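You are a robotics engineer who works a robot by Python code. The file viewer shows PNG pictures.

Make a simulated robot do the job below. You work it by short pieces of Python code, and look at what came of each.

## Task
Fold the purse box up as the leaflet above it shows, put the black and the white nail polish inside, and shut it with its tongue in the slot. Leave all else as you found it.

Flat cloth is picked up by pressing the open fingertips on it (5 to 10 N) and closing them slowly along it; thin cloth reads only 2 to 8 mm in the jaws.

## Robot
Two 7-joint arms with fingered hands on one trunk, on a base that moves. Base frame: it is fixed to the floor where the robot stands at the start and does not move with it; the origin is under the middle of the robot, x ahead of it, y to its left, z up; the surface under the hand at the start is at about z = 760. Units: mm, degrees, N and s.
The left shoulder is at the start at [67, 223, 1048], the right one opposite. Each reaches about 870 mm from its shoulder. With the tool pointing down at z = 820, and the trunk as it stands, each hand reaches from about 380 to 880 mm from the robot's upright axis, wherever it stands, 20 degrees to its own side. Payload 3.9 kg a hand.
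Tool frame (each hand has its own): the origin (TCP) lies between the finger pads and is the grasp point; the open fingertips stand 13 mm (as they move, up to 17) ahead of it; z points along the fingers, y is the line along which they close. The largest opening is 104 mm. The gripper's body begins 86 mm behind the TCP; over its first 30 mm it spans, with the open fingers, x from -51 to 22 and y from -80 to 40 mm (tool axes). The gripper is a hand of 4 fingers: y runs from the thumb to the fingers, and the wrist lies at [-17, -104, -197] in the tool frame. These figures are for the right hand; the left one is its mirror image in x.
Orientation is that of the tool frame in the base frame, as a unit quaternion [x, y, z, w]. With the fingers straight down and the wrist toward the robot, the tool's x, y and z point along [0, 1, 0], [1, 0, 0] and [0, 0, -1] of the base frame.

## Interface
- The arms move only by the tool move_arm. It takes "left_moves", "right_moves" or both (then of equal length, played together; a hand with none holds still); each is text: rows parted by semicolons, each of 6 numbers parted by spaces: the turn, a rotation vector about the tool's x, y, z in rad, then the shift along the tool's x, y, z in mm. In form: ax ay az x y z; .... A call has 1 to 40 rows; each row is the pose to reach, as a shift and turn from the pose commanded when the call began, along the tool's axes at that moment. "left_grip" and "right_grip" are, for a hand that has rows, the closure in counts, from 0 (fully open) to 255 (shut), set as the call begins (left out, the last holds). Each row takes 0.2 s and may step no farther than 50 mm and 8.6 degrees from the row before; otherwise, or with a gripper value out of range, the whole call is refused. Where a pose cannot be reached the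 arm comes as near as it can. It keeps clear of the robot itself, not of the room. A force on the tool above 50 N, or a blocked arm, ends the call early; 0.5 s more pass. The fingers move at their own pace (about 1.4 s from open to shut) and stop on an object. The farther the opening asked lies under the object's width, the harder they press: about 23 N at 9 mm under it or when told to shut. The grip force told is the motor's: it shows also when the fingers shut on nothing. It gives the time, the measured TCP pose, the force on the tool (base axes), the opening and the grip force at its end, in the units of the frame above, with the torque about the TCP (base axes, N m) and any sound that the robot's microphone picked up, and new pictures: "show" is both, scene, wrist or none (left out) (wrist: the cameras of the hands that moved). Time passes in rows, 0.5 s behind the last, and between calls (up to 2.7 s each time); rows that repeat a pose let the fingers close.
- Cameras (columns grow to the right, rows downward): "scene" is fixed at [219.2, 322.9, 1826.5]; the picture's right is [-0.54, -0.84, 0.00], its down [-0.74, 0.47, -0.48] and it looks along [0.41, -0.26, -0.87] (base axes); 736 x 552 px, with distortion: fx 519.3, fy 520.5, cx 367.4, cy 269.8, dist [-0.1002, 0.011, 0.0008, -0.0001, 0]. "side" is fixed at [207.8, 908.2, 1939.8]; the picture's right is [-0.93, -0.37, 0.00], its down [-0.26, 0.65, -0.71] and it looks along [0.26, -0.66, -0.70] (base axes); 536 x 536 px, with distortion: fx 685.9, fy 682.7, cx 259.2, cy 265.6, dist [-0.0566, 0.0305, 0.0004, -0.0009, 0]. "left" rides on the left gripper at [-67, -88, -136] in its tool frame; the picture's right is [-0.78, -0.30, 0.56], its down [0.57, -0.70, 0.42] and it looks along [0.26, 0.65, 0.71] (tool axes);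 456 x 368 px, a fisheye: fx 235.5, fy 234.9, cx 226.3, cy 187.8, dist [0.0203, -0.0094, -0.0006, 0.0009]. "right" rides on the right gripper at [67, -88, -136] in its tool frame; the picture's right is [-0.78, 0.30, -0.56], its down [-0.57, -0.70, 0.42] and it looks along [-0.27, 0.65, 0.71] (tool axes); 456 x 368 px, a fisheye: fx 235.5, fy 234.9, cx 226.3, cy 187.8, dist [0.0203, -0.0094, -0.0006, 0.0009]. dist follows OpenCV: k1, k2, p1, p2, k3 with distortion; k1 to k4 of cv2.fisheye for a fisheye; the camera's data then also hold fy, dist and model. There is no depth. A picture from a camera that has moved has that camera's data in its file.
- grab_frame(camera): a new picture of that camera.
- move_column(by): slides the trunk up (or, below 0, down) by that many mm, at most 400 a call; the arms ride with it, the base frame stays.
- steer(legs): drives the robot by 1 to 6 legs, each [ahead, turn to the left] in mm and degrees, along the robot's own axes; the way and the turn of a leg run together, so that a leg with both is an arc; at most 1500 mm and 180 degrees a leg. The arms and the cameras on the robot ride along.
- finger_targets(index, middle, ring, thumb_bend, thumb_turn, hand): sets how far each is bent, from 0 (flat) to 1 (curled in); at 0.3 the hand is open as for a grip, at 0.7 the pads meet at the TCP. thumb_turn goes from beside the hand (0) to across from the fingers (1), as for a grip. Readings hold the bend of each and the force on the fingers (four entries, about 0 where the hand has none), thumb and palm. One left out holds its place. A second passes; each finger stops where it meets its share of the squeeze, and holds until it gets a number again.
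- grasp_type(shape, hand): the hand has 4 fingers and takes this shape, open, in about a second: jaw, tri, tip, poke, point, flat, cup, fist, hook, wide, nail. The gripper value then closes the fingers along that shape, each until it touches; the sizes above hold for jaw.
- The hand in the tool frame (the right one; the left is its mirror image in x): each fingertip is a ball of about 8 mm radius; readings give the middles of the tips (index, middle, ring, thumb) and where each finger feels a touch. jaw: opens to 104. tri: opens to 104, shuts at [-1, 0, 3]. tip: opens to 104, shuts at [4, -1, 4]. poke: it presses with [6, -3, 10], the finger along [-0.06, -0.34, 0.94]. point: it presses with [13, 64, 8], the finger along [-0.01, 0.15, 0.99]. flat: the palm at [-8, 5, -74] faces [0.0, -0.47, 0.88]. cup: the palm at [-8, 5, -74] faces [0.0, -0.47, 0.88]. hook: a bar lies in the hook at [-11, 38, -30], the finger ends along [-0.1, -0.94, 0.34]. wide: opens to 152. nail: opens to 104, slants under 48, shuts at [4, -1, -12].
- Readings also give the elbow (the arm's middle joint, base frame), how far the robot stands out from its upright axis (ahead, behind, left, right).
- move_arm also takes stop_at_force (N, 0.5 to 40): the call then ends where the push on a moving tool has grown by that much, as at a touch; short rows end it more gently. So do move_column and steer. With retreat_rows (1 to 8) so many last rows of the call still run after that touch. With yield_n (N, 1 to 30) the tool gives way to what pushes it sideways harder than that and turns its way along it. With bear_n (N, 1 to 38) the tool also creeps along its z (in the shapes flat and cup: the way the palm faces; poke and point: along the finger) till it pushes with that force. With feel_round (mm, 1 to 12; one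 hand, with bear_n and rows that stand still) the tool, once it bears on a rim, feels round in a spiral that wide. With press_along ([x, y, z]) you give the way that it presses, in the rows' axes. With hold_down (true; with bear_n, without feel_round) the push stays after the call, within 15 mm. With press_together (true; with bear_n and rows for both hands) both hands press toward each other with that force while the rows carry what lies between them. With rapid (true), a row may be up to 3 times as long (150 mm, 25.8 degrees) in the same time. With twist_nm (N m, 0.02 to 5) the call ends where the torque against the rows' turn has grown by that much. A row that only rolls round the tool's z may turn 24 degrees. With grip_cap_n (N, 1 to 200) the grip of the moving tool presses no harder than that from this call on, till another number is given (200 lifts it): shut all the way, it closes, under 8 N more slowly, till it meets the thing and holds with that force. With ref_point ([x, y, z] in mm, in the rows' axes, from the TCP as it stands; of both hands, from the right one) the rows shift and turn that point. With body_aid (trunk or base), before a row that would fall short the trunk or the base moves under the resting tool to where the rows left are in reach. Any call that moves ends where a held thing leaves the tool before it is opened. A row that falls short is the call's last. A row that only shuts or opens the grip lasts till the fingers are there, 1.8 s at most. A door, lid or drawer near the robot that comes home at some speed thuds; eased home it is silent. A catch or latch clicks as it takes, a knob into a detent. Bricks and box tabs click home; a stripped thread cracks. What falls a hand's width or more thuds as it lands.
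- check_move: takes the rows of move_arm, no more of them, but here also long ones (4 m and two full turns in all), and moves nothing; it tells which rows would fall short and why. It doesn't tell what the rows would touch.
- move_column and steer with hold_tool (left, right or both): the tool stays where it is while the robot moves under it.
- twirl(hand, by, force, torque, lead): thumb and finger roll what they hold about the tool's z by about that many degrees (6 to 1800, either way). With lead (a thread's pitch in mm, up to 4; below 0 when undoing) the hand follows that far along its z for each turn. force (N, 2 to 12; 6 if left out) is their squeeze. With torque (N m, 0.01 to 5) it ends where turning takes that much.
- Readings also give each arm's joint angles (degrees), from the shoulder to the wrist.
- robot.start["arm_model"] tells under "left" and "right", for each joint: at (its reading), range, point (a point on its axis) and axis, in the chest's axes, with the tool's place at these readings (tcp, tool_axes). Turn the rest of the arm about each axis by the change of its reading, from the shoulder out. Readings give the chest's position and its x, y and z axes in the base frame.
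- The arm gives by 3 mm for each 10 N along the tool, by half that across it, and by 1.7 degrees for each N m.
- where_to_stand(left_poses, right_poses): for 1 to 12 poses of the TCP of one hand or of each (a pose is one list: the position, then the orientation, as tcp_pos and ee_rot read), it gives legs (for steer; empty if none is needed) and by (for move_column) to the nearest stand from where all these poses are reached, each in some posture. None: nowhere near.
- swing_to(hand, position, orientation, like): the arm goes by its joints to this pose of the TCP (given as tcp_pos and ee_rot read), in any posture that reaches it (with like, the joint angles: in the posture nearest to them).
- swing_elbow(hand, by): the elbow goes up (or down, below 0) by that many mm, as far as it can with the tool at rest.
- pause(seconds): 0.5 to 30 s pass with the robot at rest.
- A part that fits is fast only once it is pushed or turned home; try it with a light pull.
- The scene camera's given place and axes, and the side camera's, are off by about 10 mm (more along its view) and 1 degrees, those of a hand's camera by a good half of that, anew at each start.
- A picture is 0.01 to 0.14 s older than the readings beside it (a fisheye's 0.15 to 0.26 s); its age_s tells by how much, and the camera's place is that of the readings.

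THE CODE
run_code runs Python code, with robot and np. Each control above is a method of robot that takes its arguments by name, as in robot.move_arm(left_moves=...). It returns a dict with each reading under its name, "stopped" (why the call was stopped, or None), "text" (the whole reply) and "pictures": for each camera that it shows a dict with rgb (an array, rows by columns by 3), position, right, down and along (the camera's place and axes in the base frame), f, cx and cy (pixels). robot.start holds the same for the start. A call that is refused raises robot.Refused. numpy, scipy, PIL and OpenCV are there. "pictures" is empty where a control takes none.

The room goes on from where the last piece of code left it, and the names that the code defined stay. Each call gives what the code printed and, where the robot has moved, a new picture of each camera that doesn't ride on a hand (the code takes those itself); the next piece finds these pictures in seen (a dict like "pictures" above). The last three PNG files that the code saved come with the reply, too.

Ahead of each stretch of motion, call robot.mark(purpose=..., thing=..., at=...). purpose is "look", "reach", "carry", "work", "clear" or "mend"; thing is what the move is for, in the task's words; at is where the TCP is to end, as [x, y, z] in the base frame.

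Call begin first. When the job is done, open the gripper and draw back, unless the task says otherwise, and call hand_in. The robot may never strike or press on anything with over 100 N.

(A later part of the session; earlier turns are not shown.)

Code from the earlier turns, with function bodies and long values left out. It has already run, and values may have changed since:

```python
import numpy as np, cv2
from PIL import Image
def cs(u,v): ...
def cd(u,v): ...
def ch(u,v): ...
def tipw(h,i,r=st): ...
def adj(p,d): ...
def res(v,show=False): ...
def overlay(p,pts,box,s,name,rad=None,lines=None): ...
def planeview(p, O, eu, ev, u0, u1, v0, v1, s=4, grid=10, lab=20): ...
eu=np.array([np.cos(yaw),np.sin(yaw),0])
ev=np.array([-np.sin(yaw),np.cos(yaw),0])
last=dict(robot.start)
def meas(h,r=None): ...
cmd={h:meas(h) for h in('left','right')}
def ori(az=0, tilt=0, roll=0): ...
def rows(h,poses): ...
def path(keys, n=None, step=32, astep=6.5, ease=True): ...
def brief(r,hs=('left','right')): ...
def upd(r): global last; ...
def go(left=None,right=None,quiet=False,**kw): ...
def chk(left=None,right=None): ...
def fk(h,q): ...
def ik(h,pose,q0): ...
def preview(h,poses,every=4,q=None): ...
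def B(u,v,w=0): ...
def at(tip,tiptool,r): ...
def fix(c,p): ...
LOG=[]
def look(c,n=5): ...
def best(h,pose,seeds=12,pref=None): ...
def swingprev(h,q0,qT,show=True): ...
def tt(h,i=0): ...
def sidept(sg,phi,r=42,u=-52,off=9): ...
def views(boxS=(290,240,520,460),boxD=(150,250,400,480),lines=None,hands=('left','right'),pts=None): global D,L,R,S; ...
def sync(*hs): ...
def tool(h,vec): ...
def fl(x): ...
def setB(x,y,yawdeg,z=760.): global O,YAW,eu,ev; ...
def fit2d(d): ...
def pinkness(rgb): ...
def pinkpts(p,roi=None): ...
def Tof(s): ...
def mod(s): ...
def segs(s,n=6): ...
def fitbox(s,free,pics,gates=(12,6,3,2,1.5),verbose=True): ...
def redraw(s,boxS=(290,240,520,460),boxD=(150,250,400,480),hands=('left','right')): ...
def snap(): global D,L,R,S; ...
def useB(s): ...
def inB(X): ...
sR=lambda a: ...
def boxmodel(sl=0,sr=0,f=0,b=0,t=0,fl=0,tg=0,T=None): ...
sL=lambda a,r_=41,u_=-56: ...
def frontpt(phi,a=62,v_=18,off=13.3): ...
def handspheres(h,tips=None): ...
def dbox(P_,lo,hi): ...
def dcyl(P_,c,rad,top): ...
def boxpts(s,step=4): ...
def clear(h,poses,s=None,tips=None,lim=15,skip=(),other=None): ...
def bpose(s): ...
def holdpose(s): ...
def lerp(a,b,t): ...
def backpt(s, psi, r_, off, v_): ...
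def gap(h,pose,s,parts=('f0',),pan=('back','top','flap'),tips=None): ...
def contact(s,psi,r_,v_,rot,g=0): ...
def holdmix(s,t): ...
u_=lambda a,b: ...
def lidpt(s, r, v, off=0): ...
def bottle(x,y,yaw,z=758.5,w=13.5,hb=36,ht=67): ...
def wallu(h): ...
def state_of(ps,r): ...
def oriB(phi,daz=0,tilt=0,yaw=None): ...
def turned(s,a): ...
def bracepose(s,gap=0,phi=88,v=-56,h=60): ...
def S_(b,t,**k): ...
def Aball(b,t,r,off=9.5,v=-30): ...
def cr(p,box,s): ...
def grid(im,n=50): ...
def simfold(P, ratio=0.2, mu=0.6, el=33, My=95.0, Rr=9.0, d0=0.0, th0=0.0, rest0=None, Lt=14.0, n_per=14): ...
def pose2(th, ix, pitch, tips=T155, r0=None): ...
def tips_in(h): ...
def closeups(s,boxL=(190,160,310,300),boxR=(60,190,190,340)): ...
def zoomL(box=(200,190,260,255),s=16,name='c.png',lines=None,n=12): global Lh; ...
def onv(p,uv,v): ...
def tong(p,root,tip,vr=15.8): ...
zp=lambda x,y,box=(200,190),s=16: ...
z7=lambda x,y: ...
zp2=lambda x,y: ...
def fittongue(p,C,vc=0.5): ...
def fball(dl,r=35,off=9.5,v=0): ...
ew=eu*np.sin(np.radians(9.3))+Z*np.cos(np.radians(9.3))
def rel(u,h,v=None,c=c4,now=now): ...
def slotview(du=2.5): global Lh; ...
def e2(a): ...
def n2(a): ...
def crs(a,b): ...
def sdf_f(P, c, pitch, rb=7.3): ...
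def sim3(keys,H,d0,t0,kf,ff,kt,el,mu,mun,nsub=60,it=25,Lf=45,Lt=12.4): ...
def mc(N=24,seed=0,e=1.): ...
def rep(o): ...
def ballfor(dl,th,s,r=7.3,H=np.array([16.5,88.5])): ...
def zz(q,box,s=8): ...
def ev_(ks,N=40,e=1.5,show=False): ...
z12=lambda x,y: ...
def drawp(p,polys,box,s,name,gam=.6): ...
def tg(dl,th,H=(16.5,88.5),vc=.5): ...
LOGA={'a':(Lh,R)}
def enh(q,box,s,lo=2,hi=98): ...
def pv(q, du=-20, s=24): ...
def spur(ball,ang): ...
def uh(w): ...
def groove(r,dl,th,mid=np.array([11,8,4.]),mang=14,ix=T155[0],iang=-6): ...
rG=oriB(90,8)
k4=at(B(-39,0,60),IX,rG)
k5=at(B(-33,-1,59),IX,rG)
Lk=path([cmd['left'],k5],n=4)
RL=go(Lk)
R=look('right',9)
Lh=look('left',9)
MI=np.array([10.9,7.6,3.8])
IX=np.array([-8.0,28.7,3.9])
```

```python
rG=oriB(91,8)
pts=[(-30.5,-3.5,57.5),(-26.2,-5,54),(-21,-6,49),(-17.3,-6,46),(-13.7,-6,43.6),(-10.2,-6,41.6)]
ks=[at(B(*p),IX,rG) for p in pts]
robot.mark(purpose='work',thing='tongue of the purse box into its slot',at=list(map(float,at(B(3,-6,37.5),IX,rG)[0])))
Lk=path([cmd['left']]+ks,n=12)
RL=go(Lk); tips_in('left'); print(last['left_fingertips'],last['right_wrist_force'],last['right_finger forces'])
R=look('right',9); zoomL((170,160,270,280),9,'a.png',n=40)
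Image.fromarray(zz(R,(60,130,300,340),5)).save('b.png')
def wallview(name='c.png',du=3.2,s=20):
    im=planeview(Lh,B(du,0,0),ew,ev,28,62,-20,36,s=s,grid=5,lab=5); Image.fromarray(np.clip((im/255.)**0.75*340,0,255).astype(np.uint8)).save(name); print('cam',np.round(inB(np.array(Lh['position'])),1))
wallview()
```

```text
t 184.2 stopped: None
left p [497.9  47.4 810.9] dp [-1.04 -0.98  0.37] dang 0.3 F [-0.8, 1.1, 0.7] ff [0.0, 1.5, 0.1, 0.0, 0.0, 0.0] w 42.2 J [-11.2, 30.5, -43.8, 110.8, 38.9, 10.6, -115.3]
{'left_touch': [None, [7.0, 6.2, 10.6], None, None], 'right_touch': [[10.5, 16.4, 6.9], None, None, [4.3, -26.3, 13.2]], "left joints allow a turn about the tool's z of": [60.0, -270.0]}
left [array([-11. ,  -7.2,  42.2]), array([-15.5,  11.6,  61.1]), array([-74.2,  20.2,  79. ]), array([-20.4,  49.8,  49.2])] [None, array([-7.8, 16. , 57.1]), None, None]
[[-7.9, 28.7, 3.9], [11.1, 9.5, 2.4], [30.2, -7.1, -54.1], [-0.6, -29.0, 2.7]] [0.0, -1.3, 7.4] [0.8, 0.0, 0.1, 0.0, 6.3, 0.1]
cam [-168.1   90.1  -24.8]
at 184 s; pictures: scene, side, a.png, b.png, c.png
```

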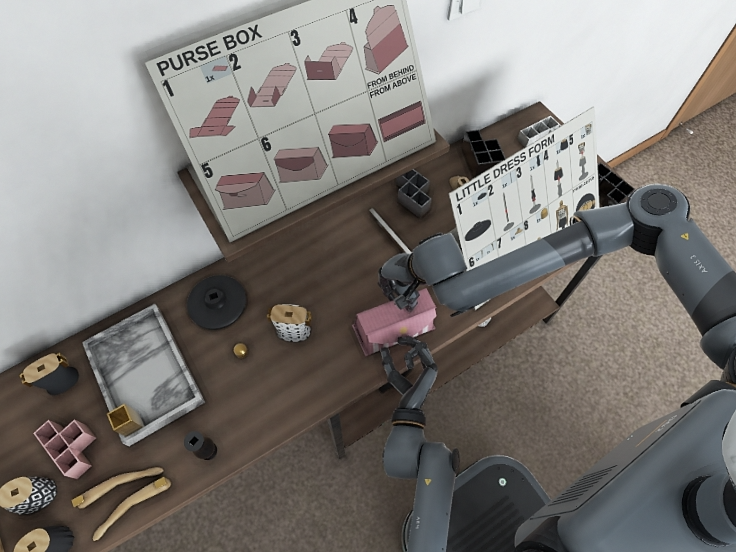

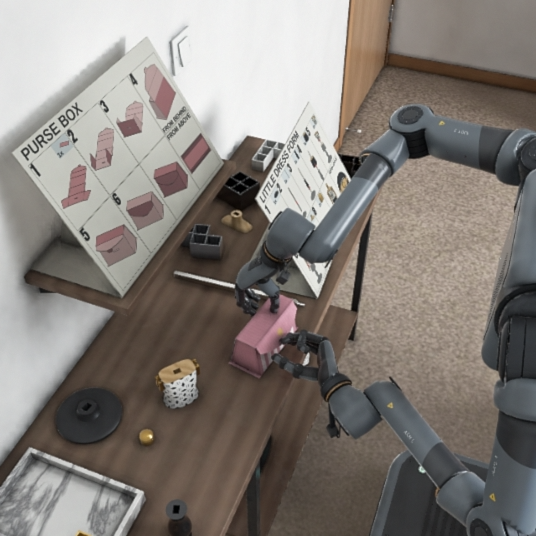

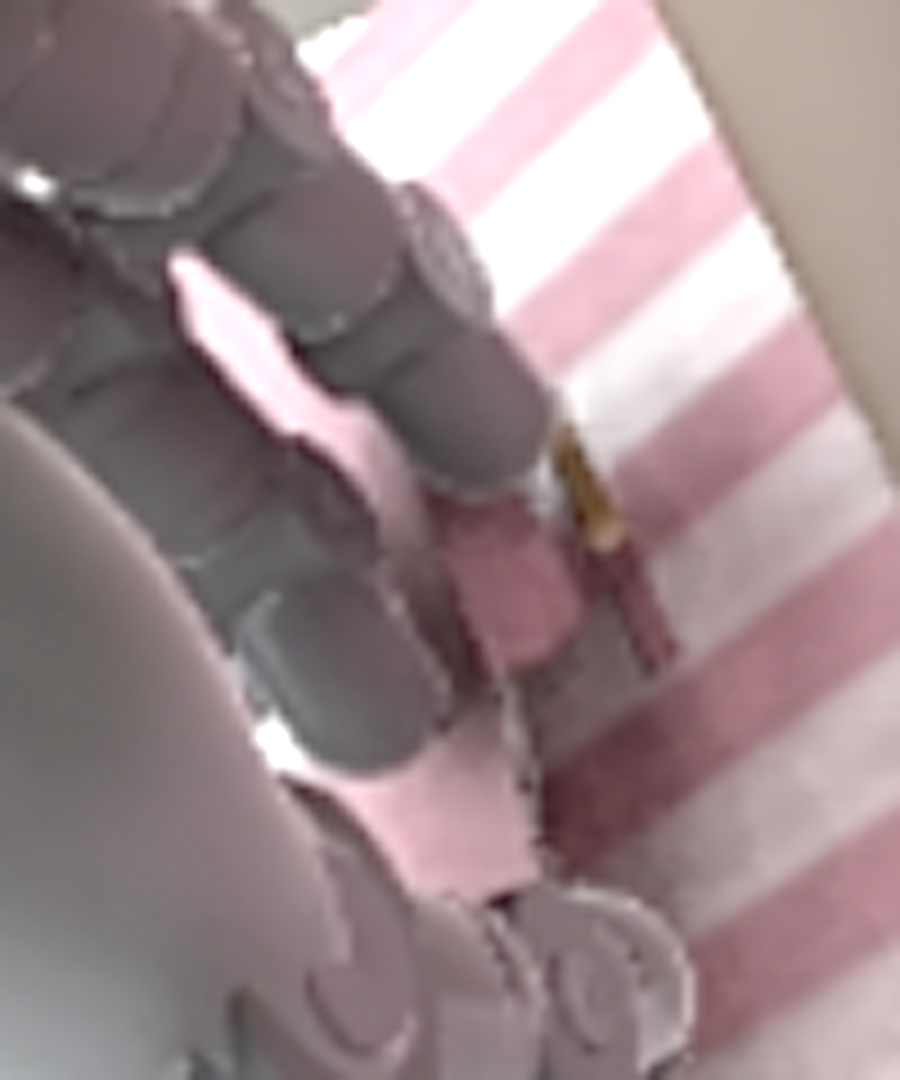

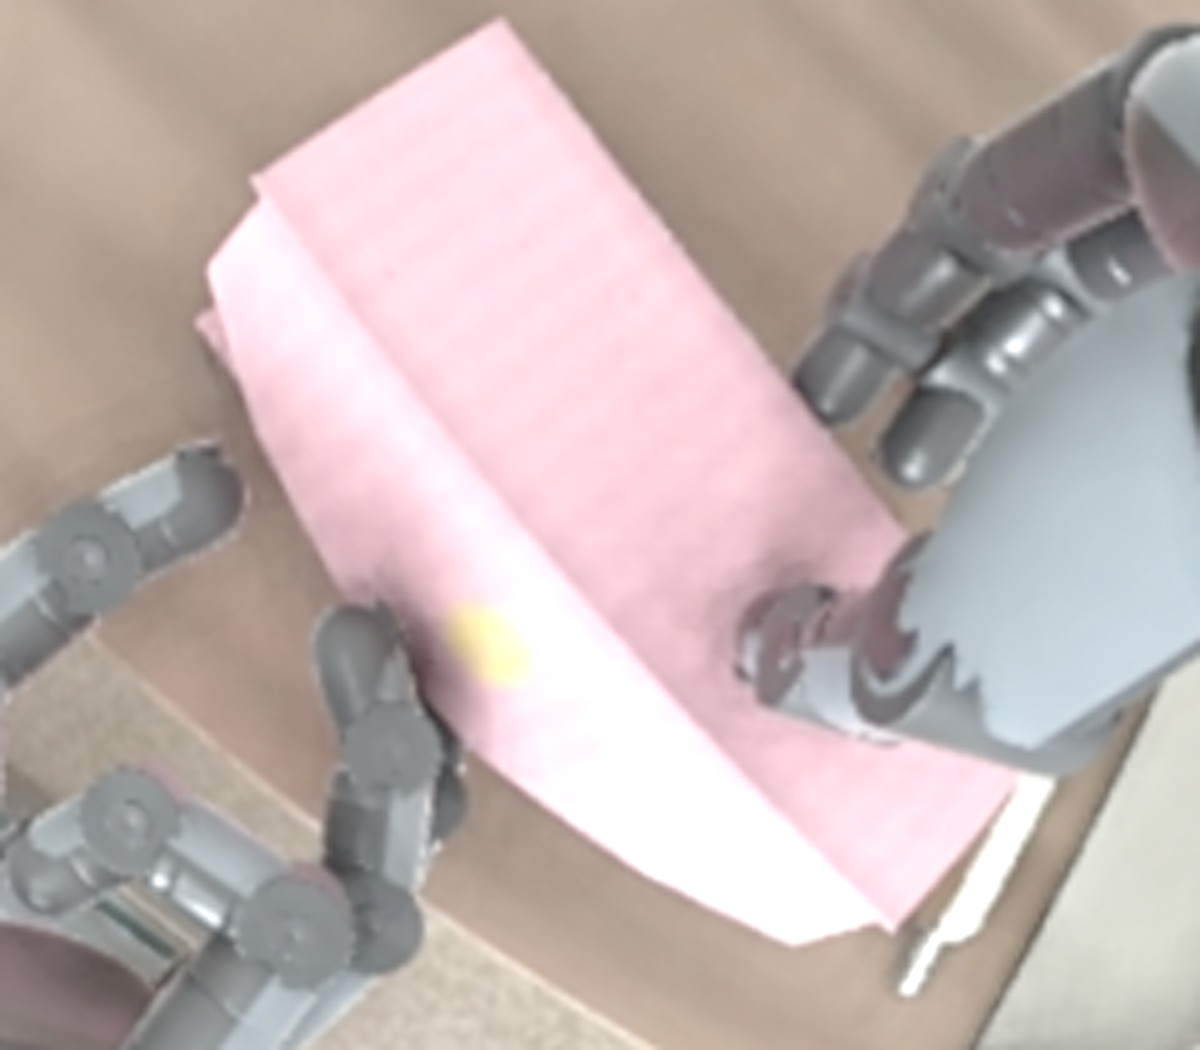

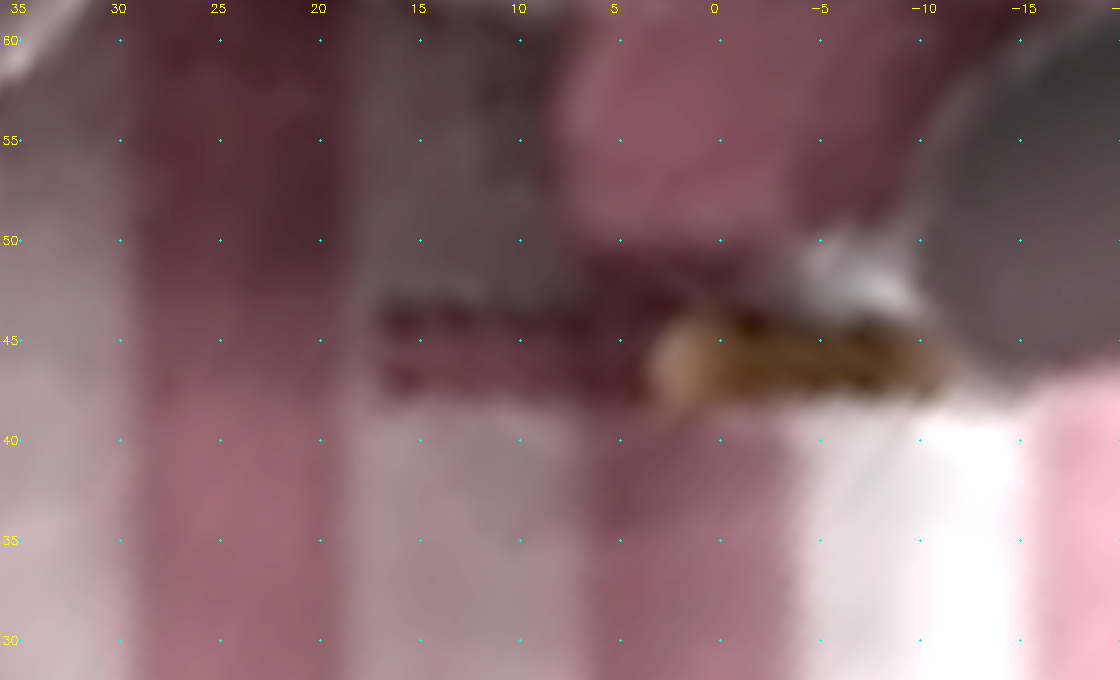

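```python
LOGA['d']=(Lh,R)
Lk=[at(B(u,-5.5,h),IX,rG) for u,h in[(-9.2,41.2),(-7.9,40.7),(-6.7,40.3),(-6.0,40.1)]]
RL=go(Lk); tips_in('left'); print(last['left_fingertips'],last['right_wrist_force'],last['right_finger forces'])
R=look('right',9); zoomL((170,160,270,280),9,'a.png',n=40)
Image.fromarray(zz(R,(60,130,300,340),5)).save('b.png')
def wallview(name='c.png',du=3.2,s=20):
    im=planeview(Lh,B(du,0,0),ew,ev,30,68,-20,36,s=s,grid=5,lab=5); Image.fromarray(np.clip((im/255.)**0.75*380,0,255).astype(np.uint8)).save(name); print('cam',np.round(inB(np.array(Lh['position'])),1))
wallview()
```

```text
t 185.5 stopped: None
left p [503.6  46.3 809. ] dp [ 0.44 -1.73 -0.03] dang 0.1 F [-1.5, 1.7, 0.1] ff [1.2, 3.0, 0.0, 0.0, 0.1, 0.0] w 42.2 J [-10.5, 30.1, -43.8, 110.1, 38.9, 10.5, -115.1]
{'left_touch': [[-3.3, 28.8, 5.8], [7.1, 7.6, 11.0], None, None], 'right_touch': [[11.1, 16.1, 7.1], None, None, [4.0, -26.0, 13.1]], "left joints allow a turn about the tool's z of": [60.0, -270.0]}
left [array([-5.2, -7.1, 40.2]), array([-9.5, 11.3, 59.9]), array([-68.4,  20.2,  77.1]), array([-14.6,  49.8,  47.4])] [array([-3.4, -7. , 44.8]), array([-1.4, 14.7, 55.3]), None, None]
[[-7.9, 28.7, 3.9], [11.8, 9.9, 2.6], [30.2, -7.1, -54.1], [-0.6, -29.0, 2.7]] [0.3, -0.4, 7.4] [0.8, 0.0, 0.0, 0.1, 7.0, 0.0]
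cam [-164.    91.3  -25.6]
at 186 s; pictures: scene, side, a.png, b.png, c.png
```

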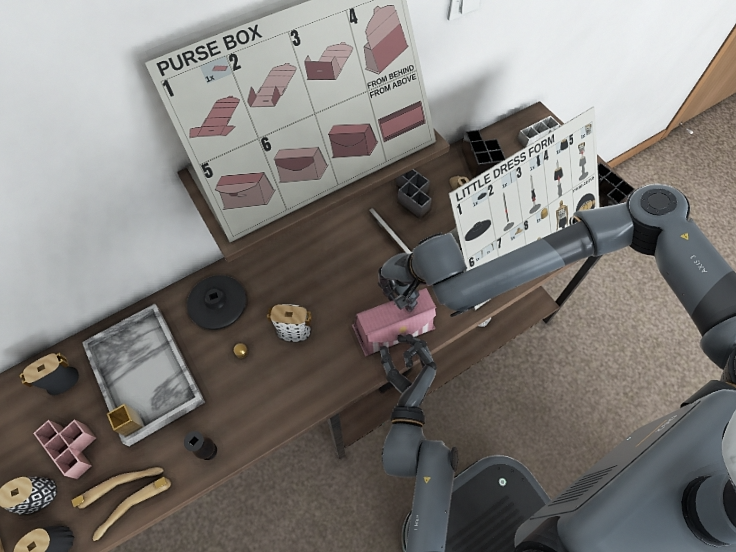

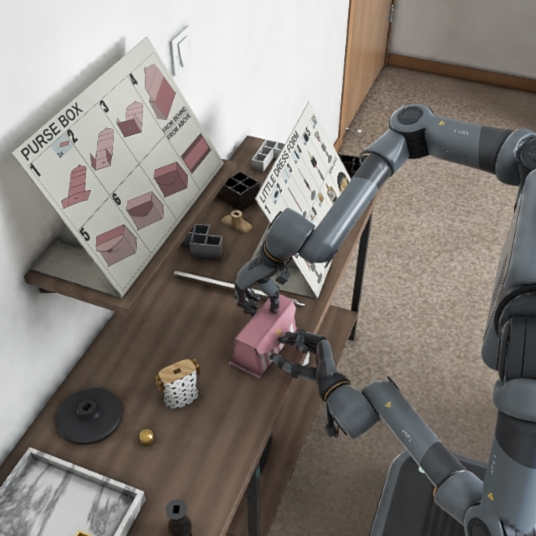

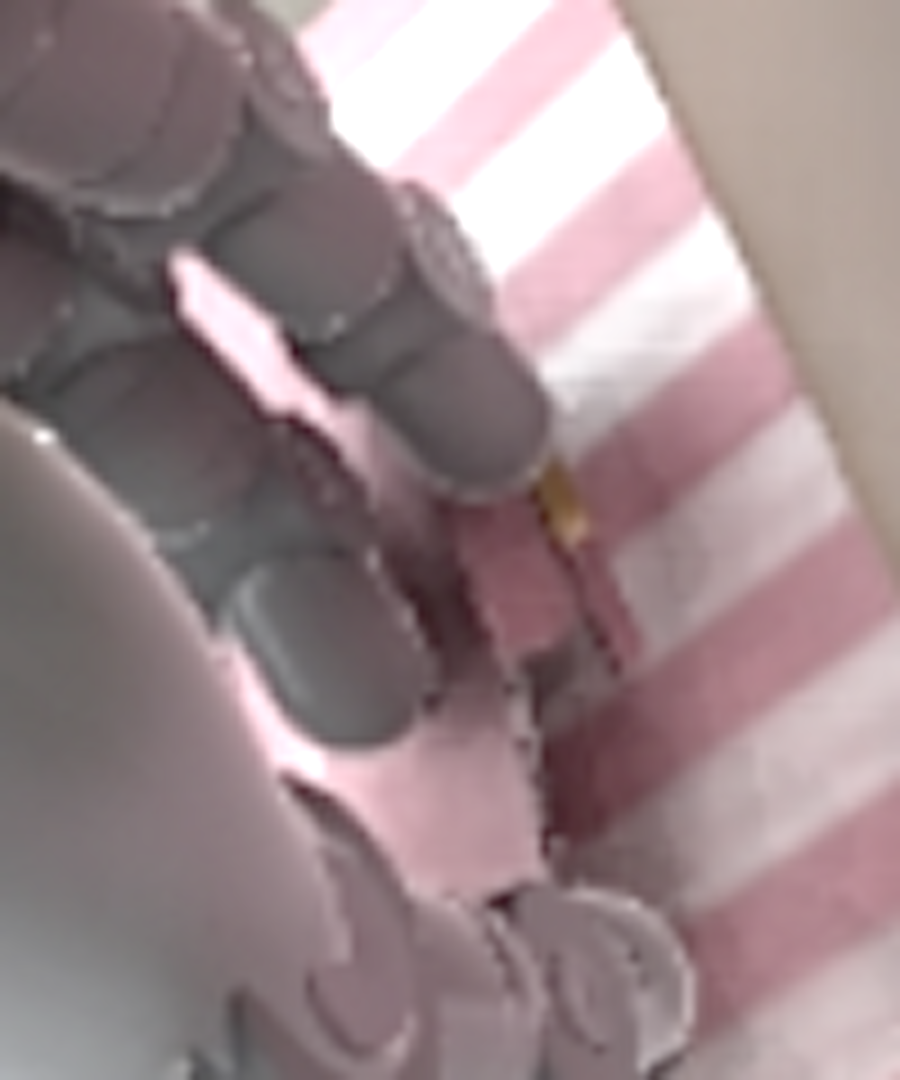

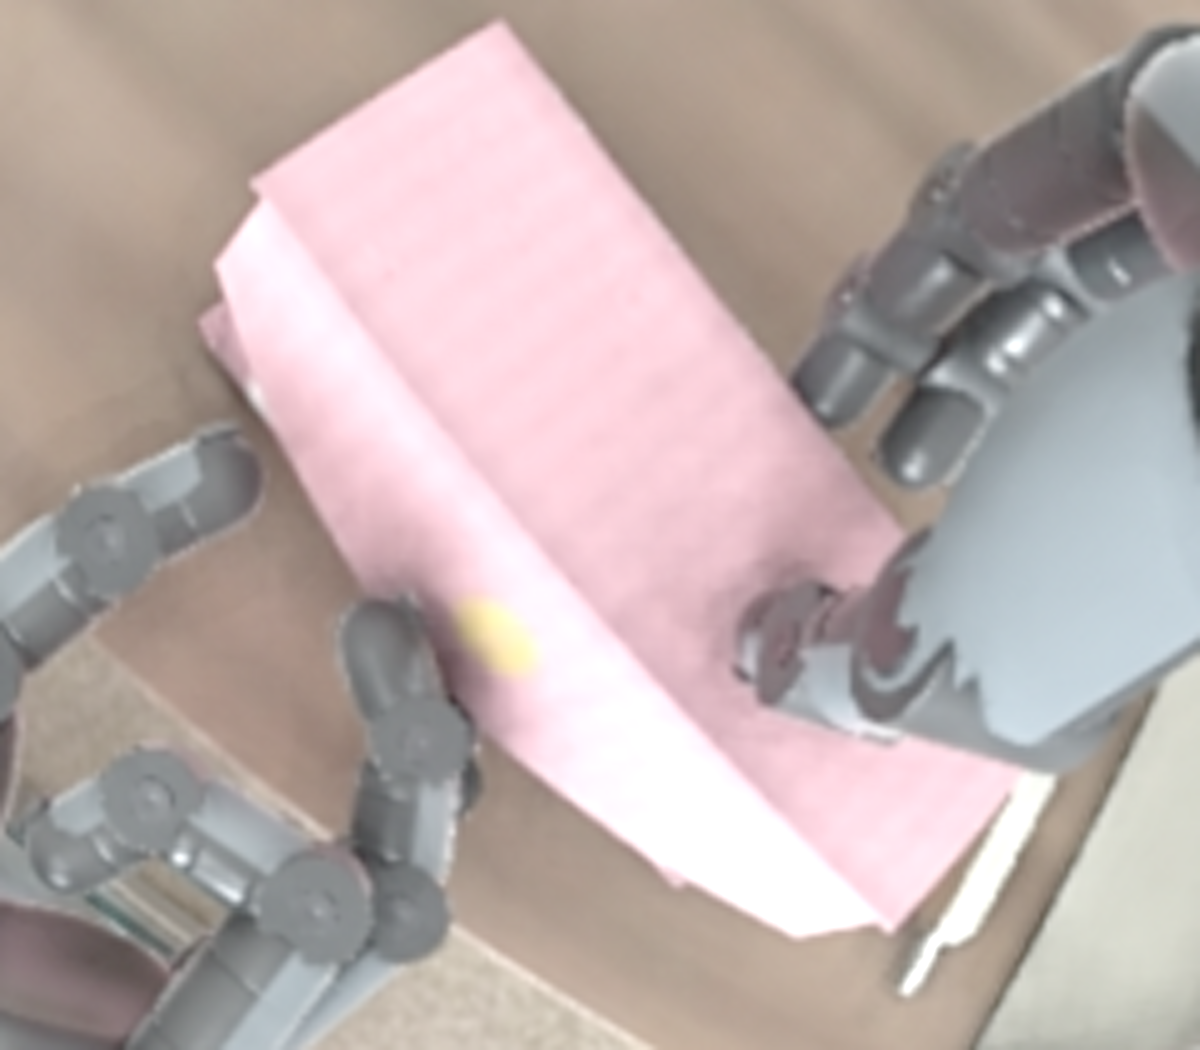

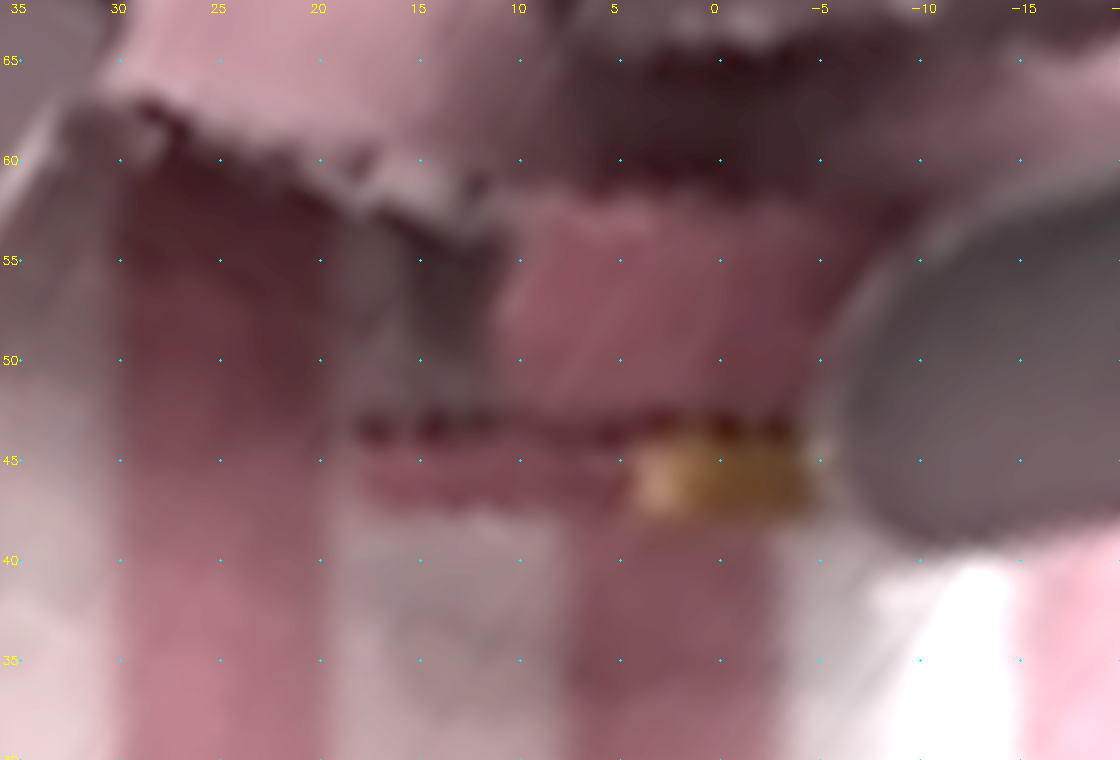

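```python
LOGA['e']=(Lh,R)
Lk=[at(B(u,-5.5,h),IX,rG) for u,h in[(-4.9,39.6),(-3.6,39.1),(-2.3,38.6),(-1.2,38.3)]]
RL=go(Lk); tips_in('left'); print(last['left_fingertips'],last['right_wrist_force'],last['right_finger forces'],RL.get('heard'))
R=look('right',9); zoomL((170,160,270,280),9,'a.png',n=40)
Image.fromarray(zz(R,(60,130,300,340),5)).save('b.png')
wallview()
```

```text
t 186.9 stopped: None
left p [508.   45.8 808.7] dp [ 0.14 -1.28  1.47] dang 0.3 F [-3.9, -0.7, 2.0] ff [0.8, 5.2, 0.0, 0.1, 0.0, 0.0] w 42.0 J [-9.5, 30.1, -44.1, 109.0, 39.1, 11.1, -114.6]
{'left_touch': [[-2.9, 28.1, 5.5], [7.0, 5.0, 9.7], None, None], 'right_touch': [[10.9, 17.1, 6.8], None, None, [3.8, -25.9, 13.7]], "left joints allow a turn about the tool's z of": [60.0, -270.0]}
left [array([-0.8, -4.7, 38.6]), array([-5.8, 13.2, 57.8]), array([-63.9,  20.5,  76.9]), array([-10.2,  50.2,  47. ])] [array([ 0.7, -5.9, 45. ]), array([ 1.4, 17.6, 54.9]), None, None]
[[-9.3, 26.7, 4.1], [10.0, 8.3, 2.0], [30.2, -7.1, -54.1], [-0.6, -29.0, 2.7]] [1.2, -1.6, 6.6] [1.1, 0.0, 0.0, 0.0, 7.2, 0.0] None
cam [-158.4   91.4  -28. ]
at 187 s; pictures: scene, side, a.png, b.png, c.png
```

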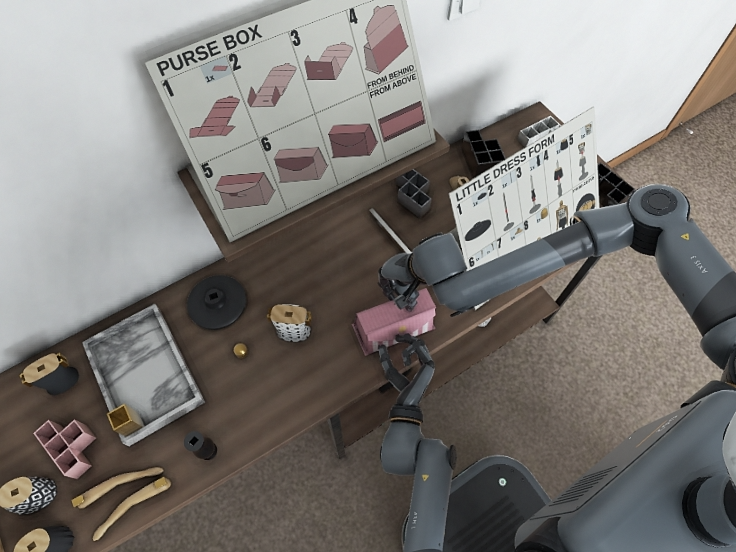

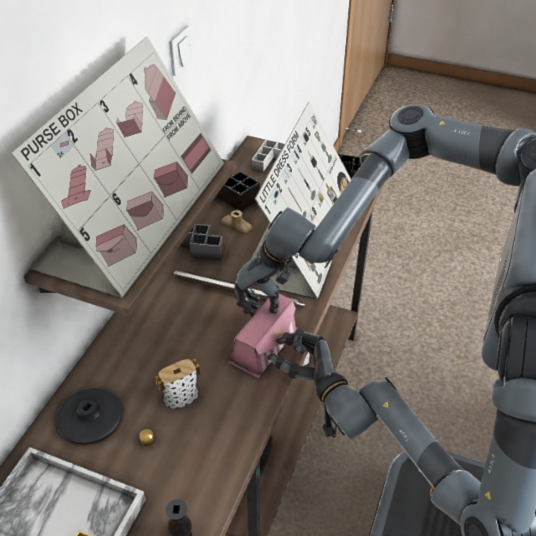

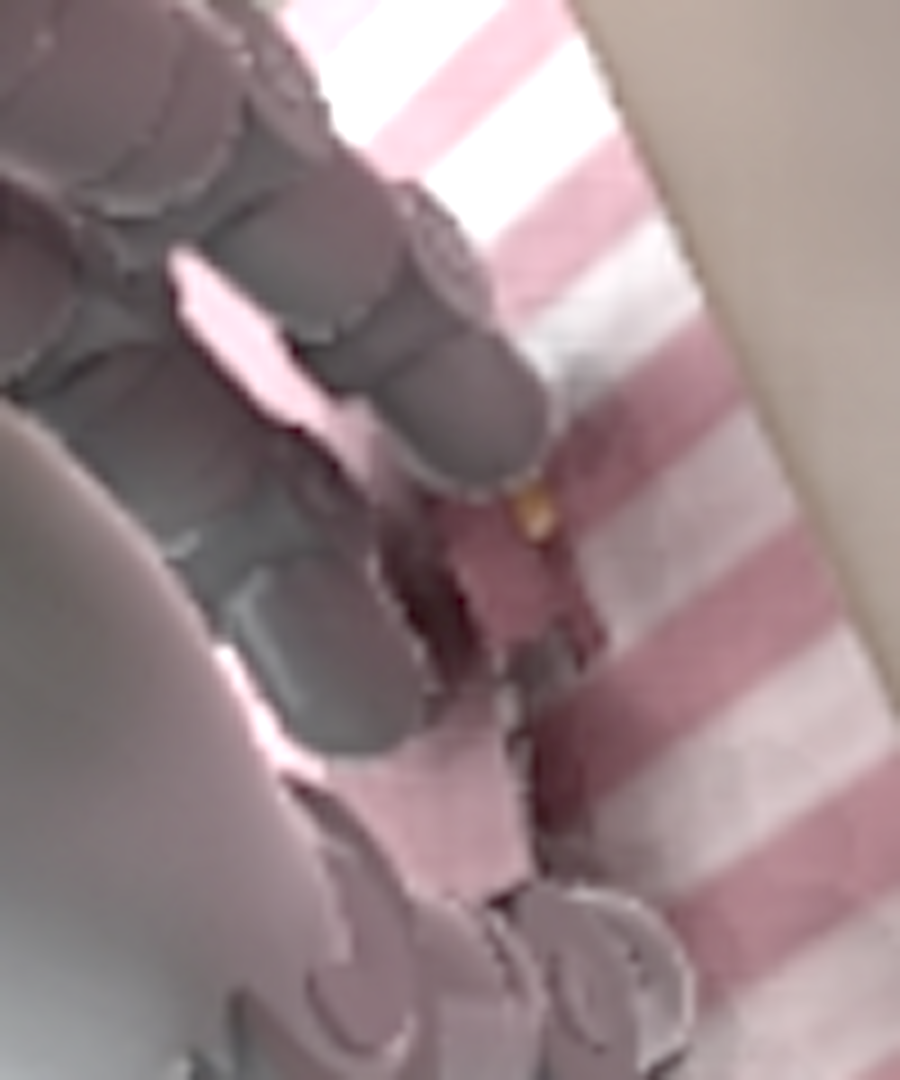

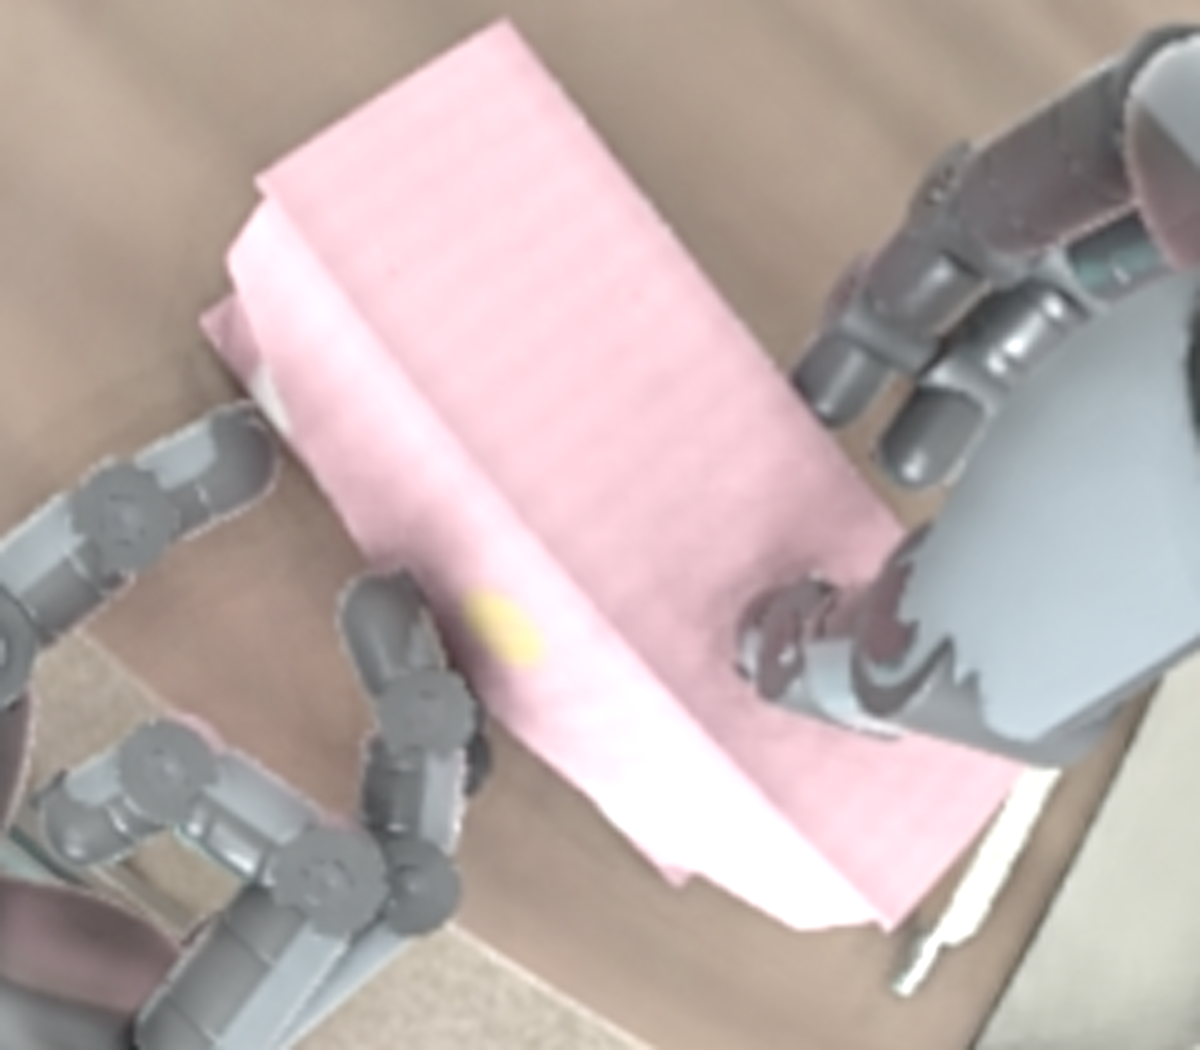

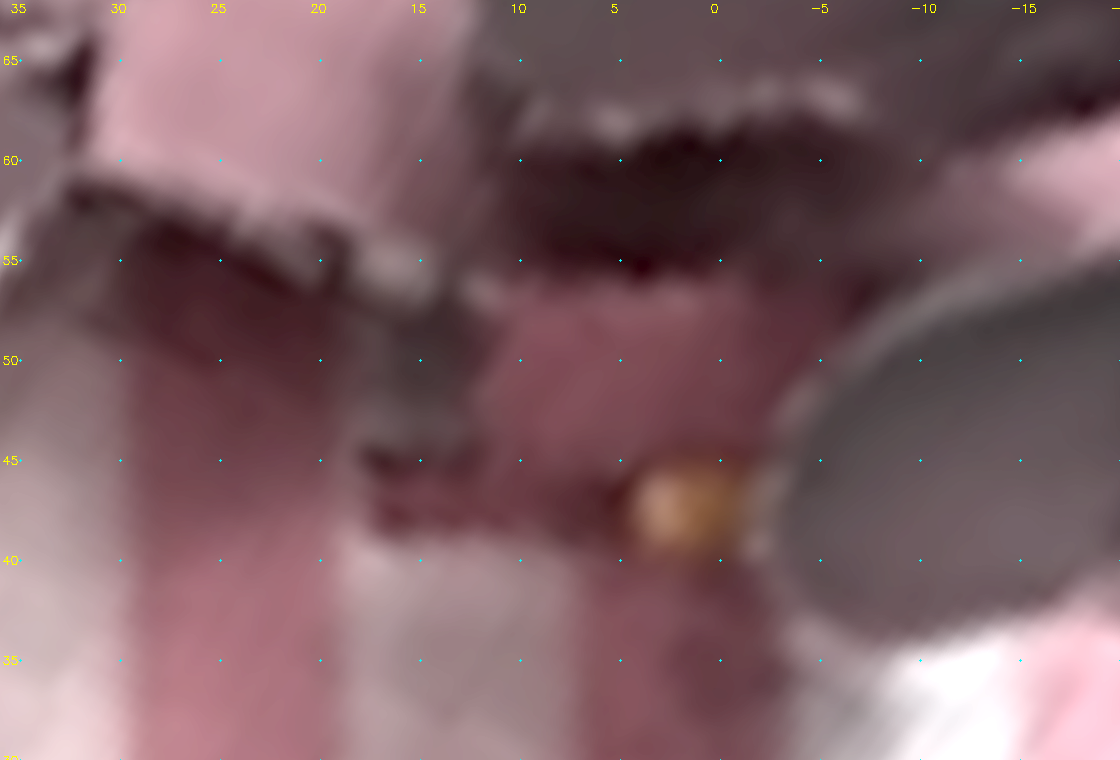

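```python
Lh=look('left',80); LOGA['f']=(Lh,R)
def wv(q,du=3.2,s=26,w0=36,w1=60,v0=-6,v1=21,ch=None):
    im=planeview(q,B(du,0,0),ew,ev,w0,w1,v0,v1,s=s,grid=0).astype(float)
    im=np.clip((im-25)/(130-25)*255,0,255).astype(np.uint8).copy()
    for w in range(w0,w1,2): cv2.putText(im,str(w),(2,int((w1-w)*s)+4),0,.45,(0,255,255),1); cv2.line(im,(28,int((w1-w)*s)),(36,int((w1-w)*s)),(0,255,255),1)
    for v in range(v0,v1,3): cv2.putText(im,str(v),(int((v1-v)*s)-6,12),0,.45,(0,255,255),1)
    return im
Image.fromarray(np.hstack([wv(LOGA['e'][0]),wv(Lh)])).save('a.png')
c=Lh['rgb'][208:240,218:244].astype(float); c=np.clip((c-25)/105*255,0,255).astype(np.uint8)
c2=LOGA['e'][0]['rgb'][208:240,220:246].astype(float); c2=np.clip((c2-25)/105*255,0,255).astype(np.uint8)
Image.fromarray(np.hstack([cv2.resize(x,None,fx=26,fy=26,interpolation=cv2.INTER_NEAREST) for x in(c2,c)])).save('b.png')
q=LOG[327]; print(np.round(inB(np.array(q['position'])),1))
im=planeview(q,B(0,0,0),ew,ev,30,60,-25,30,s=20,grid=5,lab=5); im2=planeview(LOG[319],B(0,0,0),ew,ev,30,60,-25,30,s=20,grid=5,lab=5)
Image.fromarray(np.vstack([im2,im])).save('c.png')
```

```text
[-184.    90.5   50.7]
at 187 s; pictures: a.png, b.png, c.png
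```

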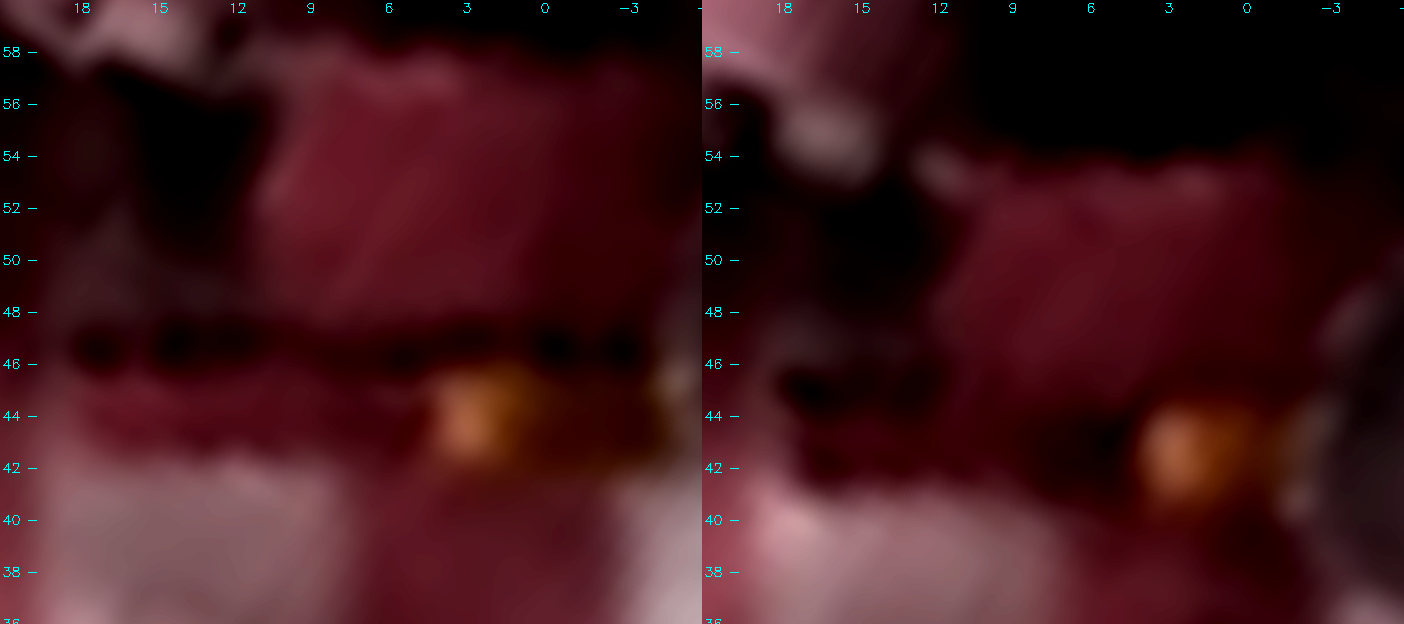

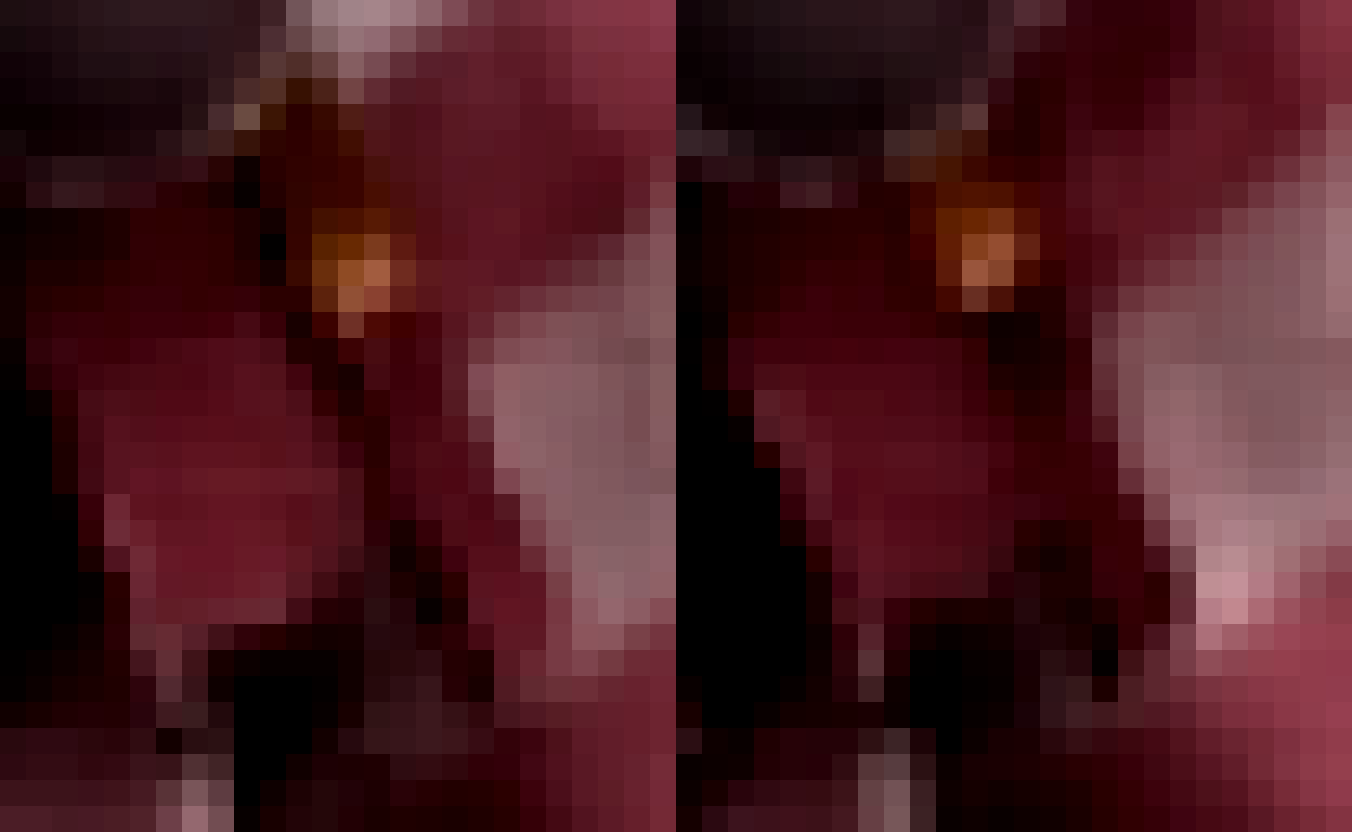

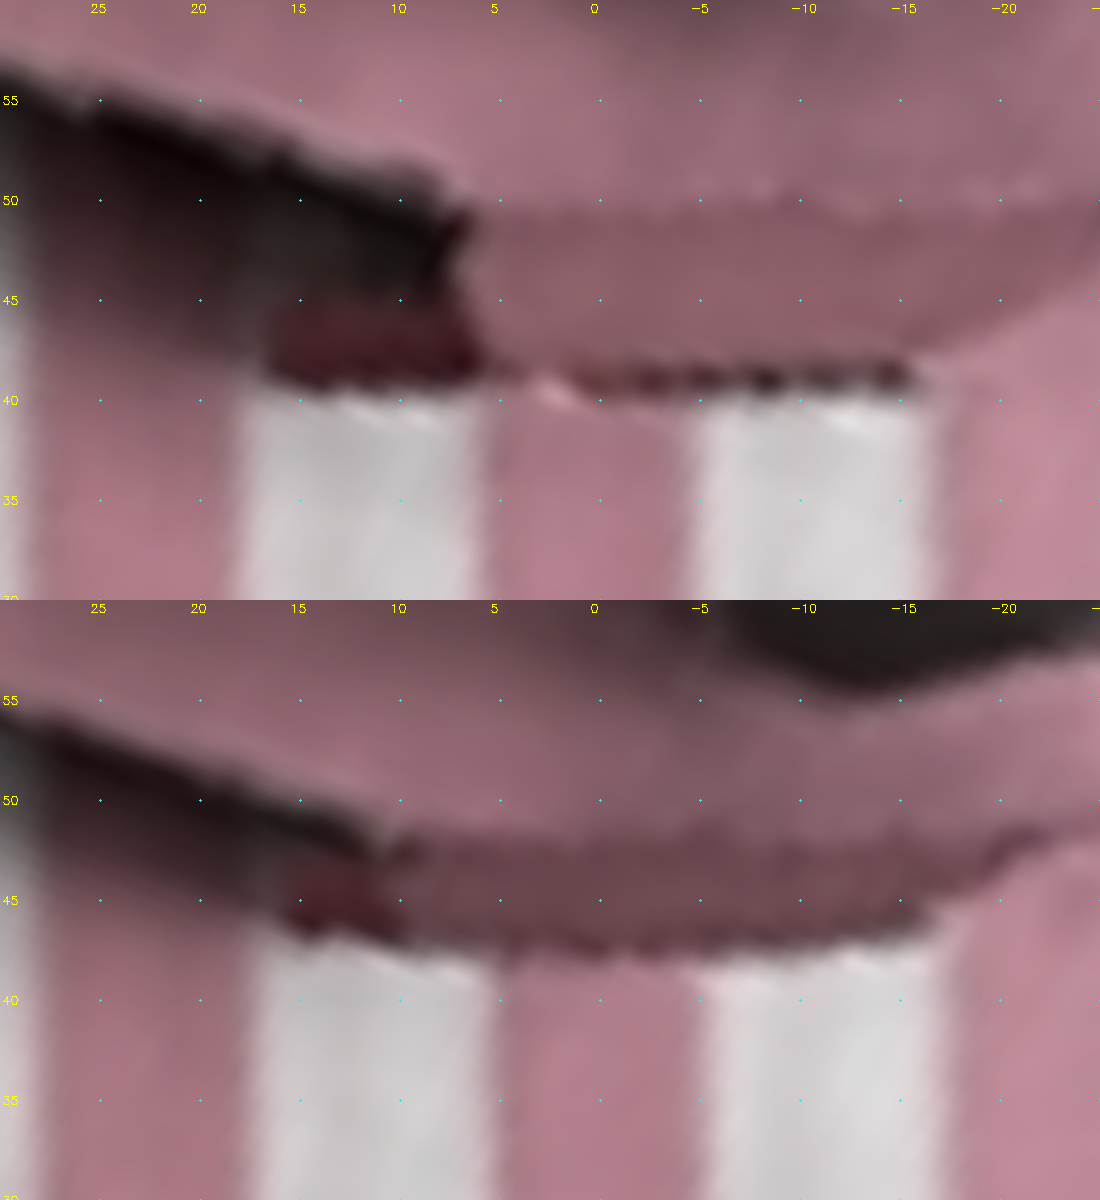

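```python
Lk=[at(B(u,-5.5,h),IX,rG) for u,h in[(-2.6,38.2),(-4.0,37.6),(-4.8,36.8),(-5.0,36.3),(-5.0,36.3)]]
pr,qr=cmd['right']
Rk=[(pr+f*(np.array([0,0,-2.5])-2.0*eu),qr) for f in(0,.2,.55,.85,1)]
RL=go(Lk,Rk); tips_in('left'); tips_in('right'); print(last['left_fingertips'],RL.get('heard'))
R=look('right',9); Lh=look('left',80); LOGA['g']=(Lh,R)
Image.fromarray(np.hstack([wv(LOGA['e'][0]),wv(Lh)])).save('a.png')
Image.fromarray(zz(R,(60,130,300,340),5)).save('b.png'); wallview()
```

```text
t 188.4 stopped: None
left p [503.1  47.7 806.6] dp [-1.04 -0.13  1.37] dang 0.3 F [-4.1, -0.5, 1.9] ff [0.0, 4.8, 0.0, 0.0, 0.0, 0.0] w 41.6 J [-9.9, 30.5, -44.4, 109.1, 38.9, 11.7, -114.6]
right p [563.5  -4.2 855.1] dp [3.46 0.2  5.3 ] dang 0.3 F [4.5, -0.2, 10.2] ff [1.8, 0.0, 0.1, 0.0, 9.9, 0.1] w 28.4 J [72.5, 41.1, -85.4, 101.4, 55.9, -67.0, 76.2]
{'left_touch': [None, [6.3, 6.5, 13.1], None, None], 'right_touch': [[11.4, 17.6, 6.1], None, None, [3.3, -25.7, 12.3]], "left joints allow a turn about the tool's z of": [60.0, -270.0], "right joints allow a turn about the tool's z of": [110.0, -120.0]}
left [array([-6. , -3.9, 36.5]), array([-7.8, 14.1, 56.9]), array([-69.1,  21.5,  74.8]), array([-15.4,  51.1,  44.9])] [None, array([-0.2, 17.4, 52.2]), None, None]
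right [array([71.6, -1.7, 84.1]), array([ 78. , -21. ,  84.6]), array([ 85.1, -39.6,  87.5]), array([ 34.3, -24.2,  95.7])] [array([66.4, -1. , 83.6]), None, None, array([ 28. , -22.7,  89. ])]
[[-9.3, 26.7, 4.1], [11.2, 8.8, 5.2], [30.2, -7.1, -54.1], [-0.6, -29.0, 2.7]] None
cam [-163.5   90.9  -29.5]
at 188 s; pictures: scene, side, a.png, b.png, c.png
```

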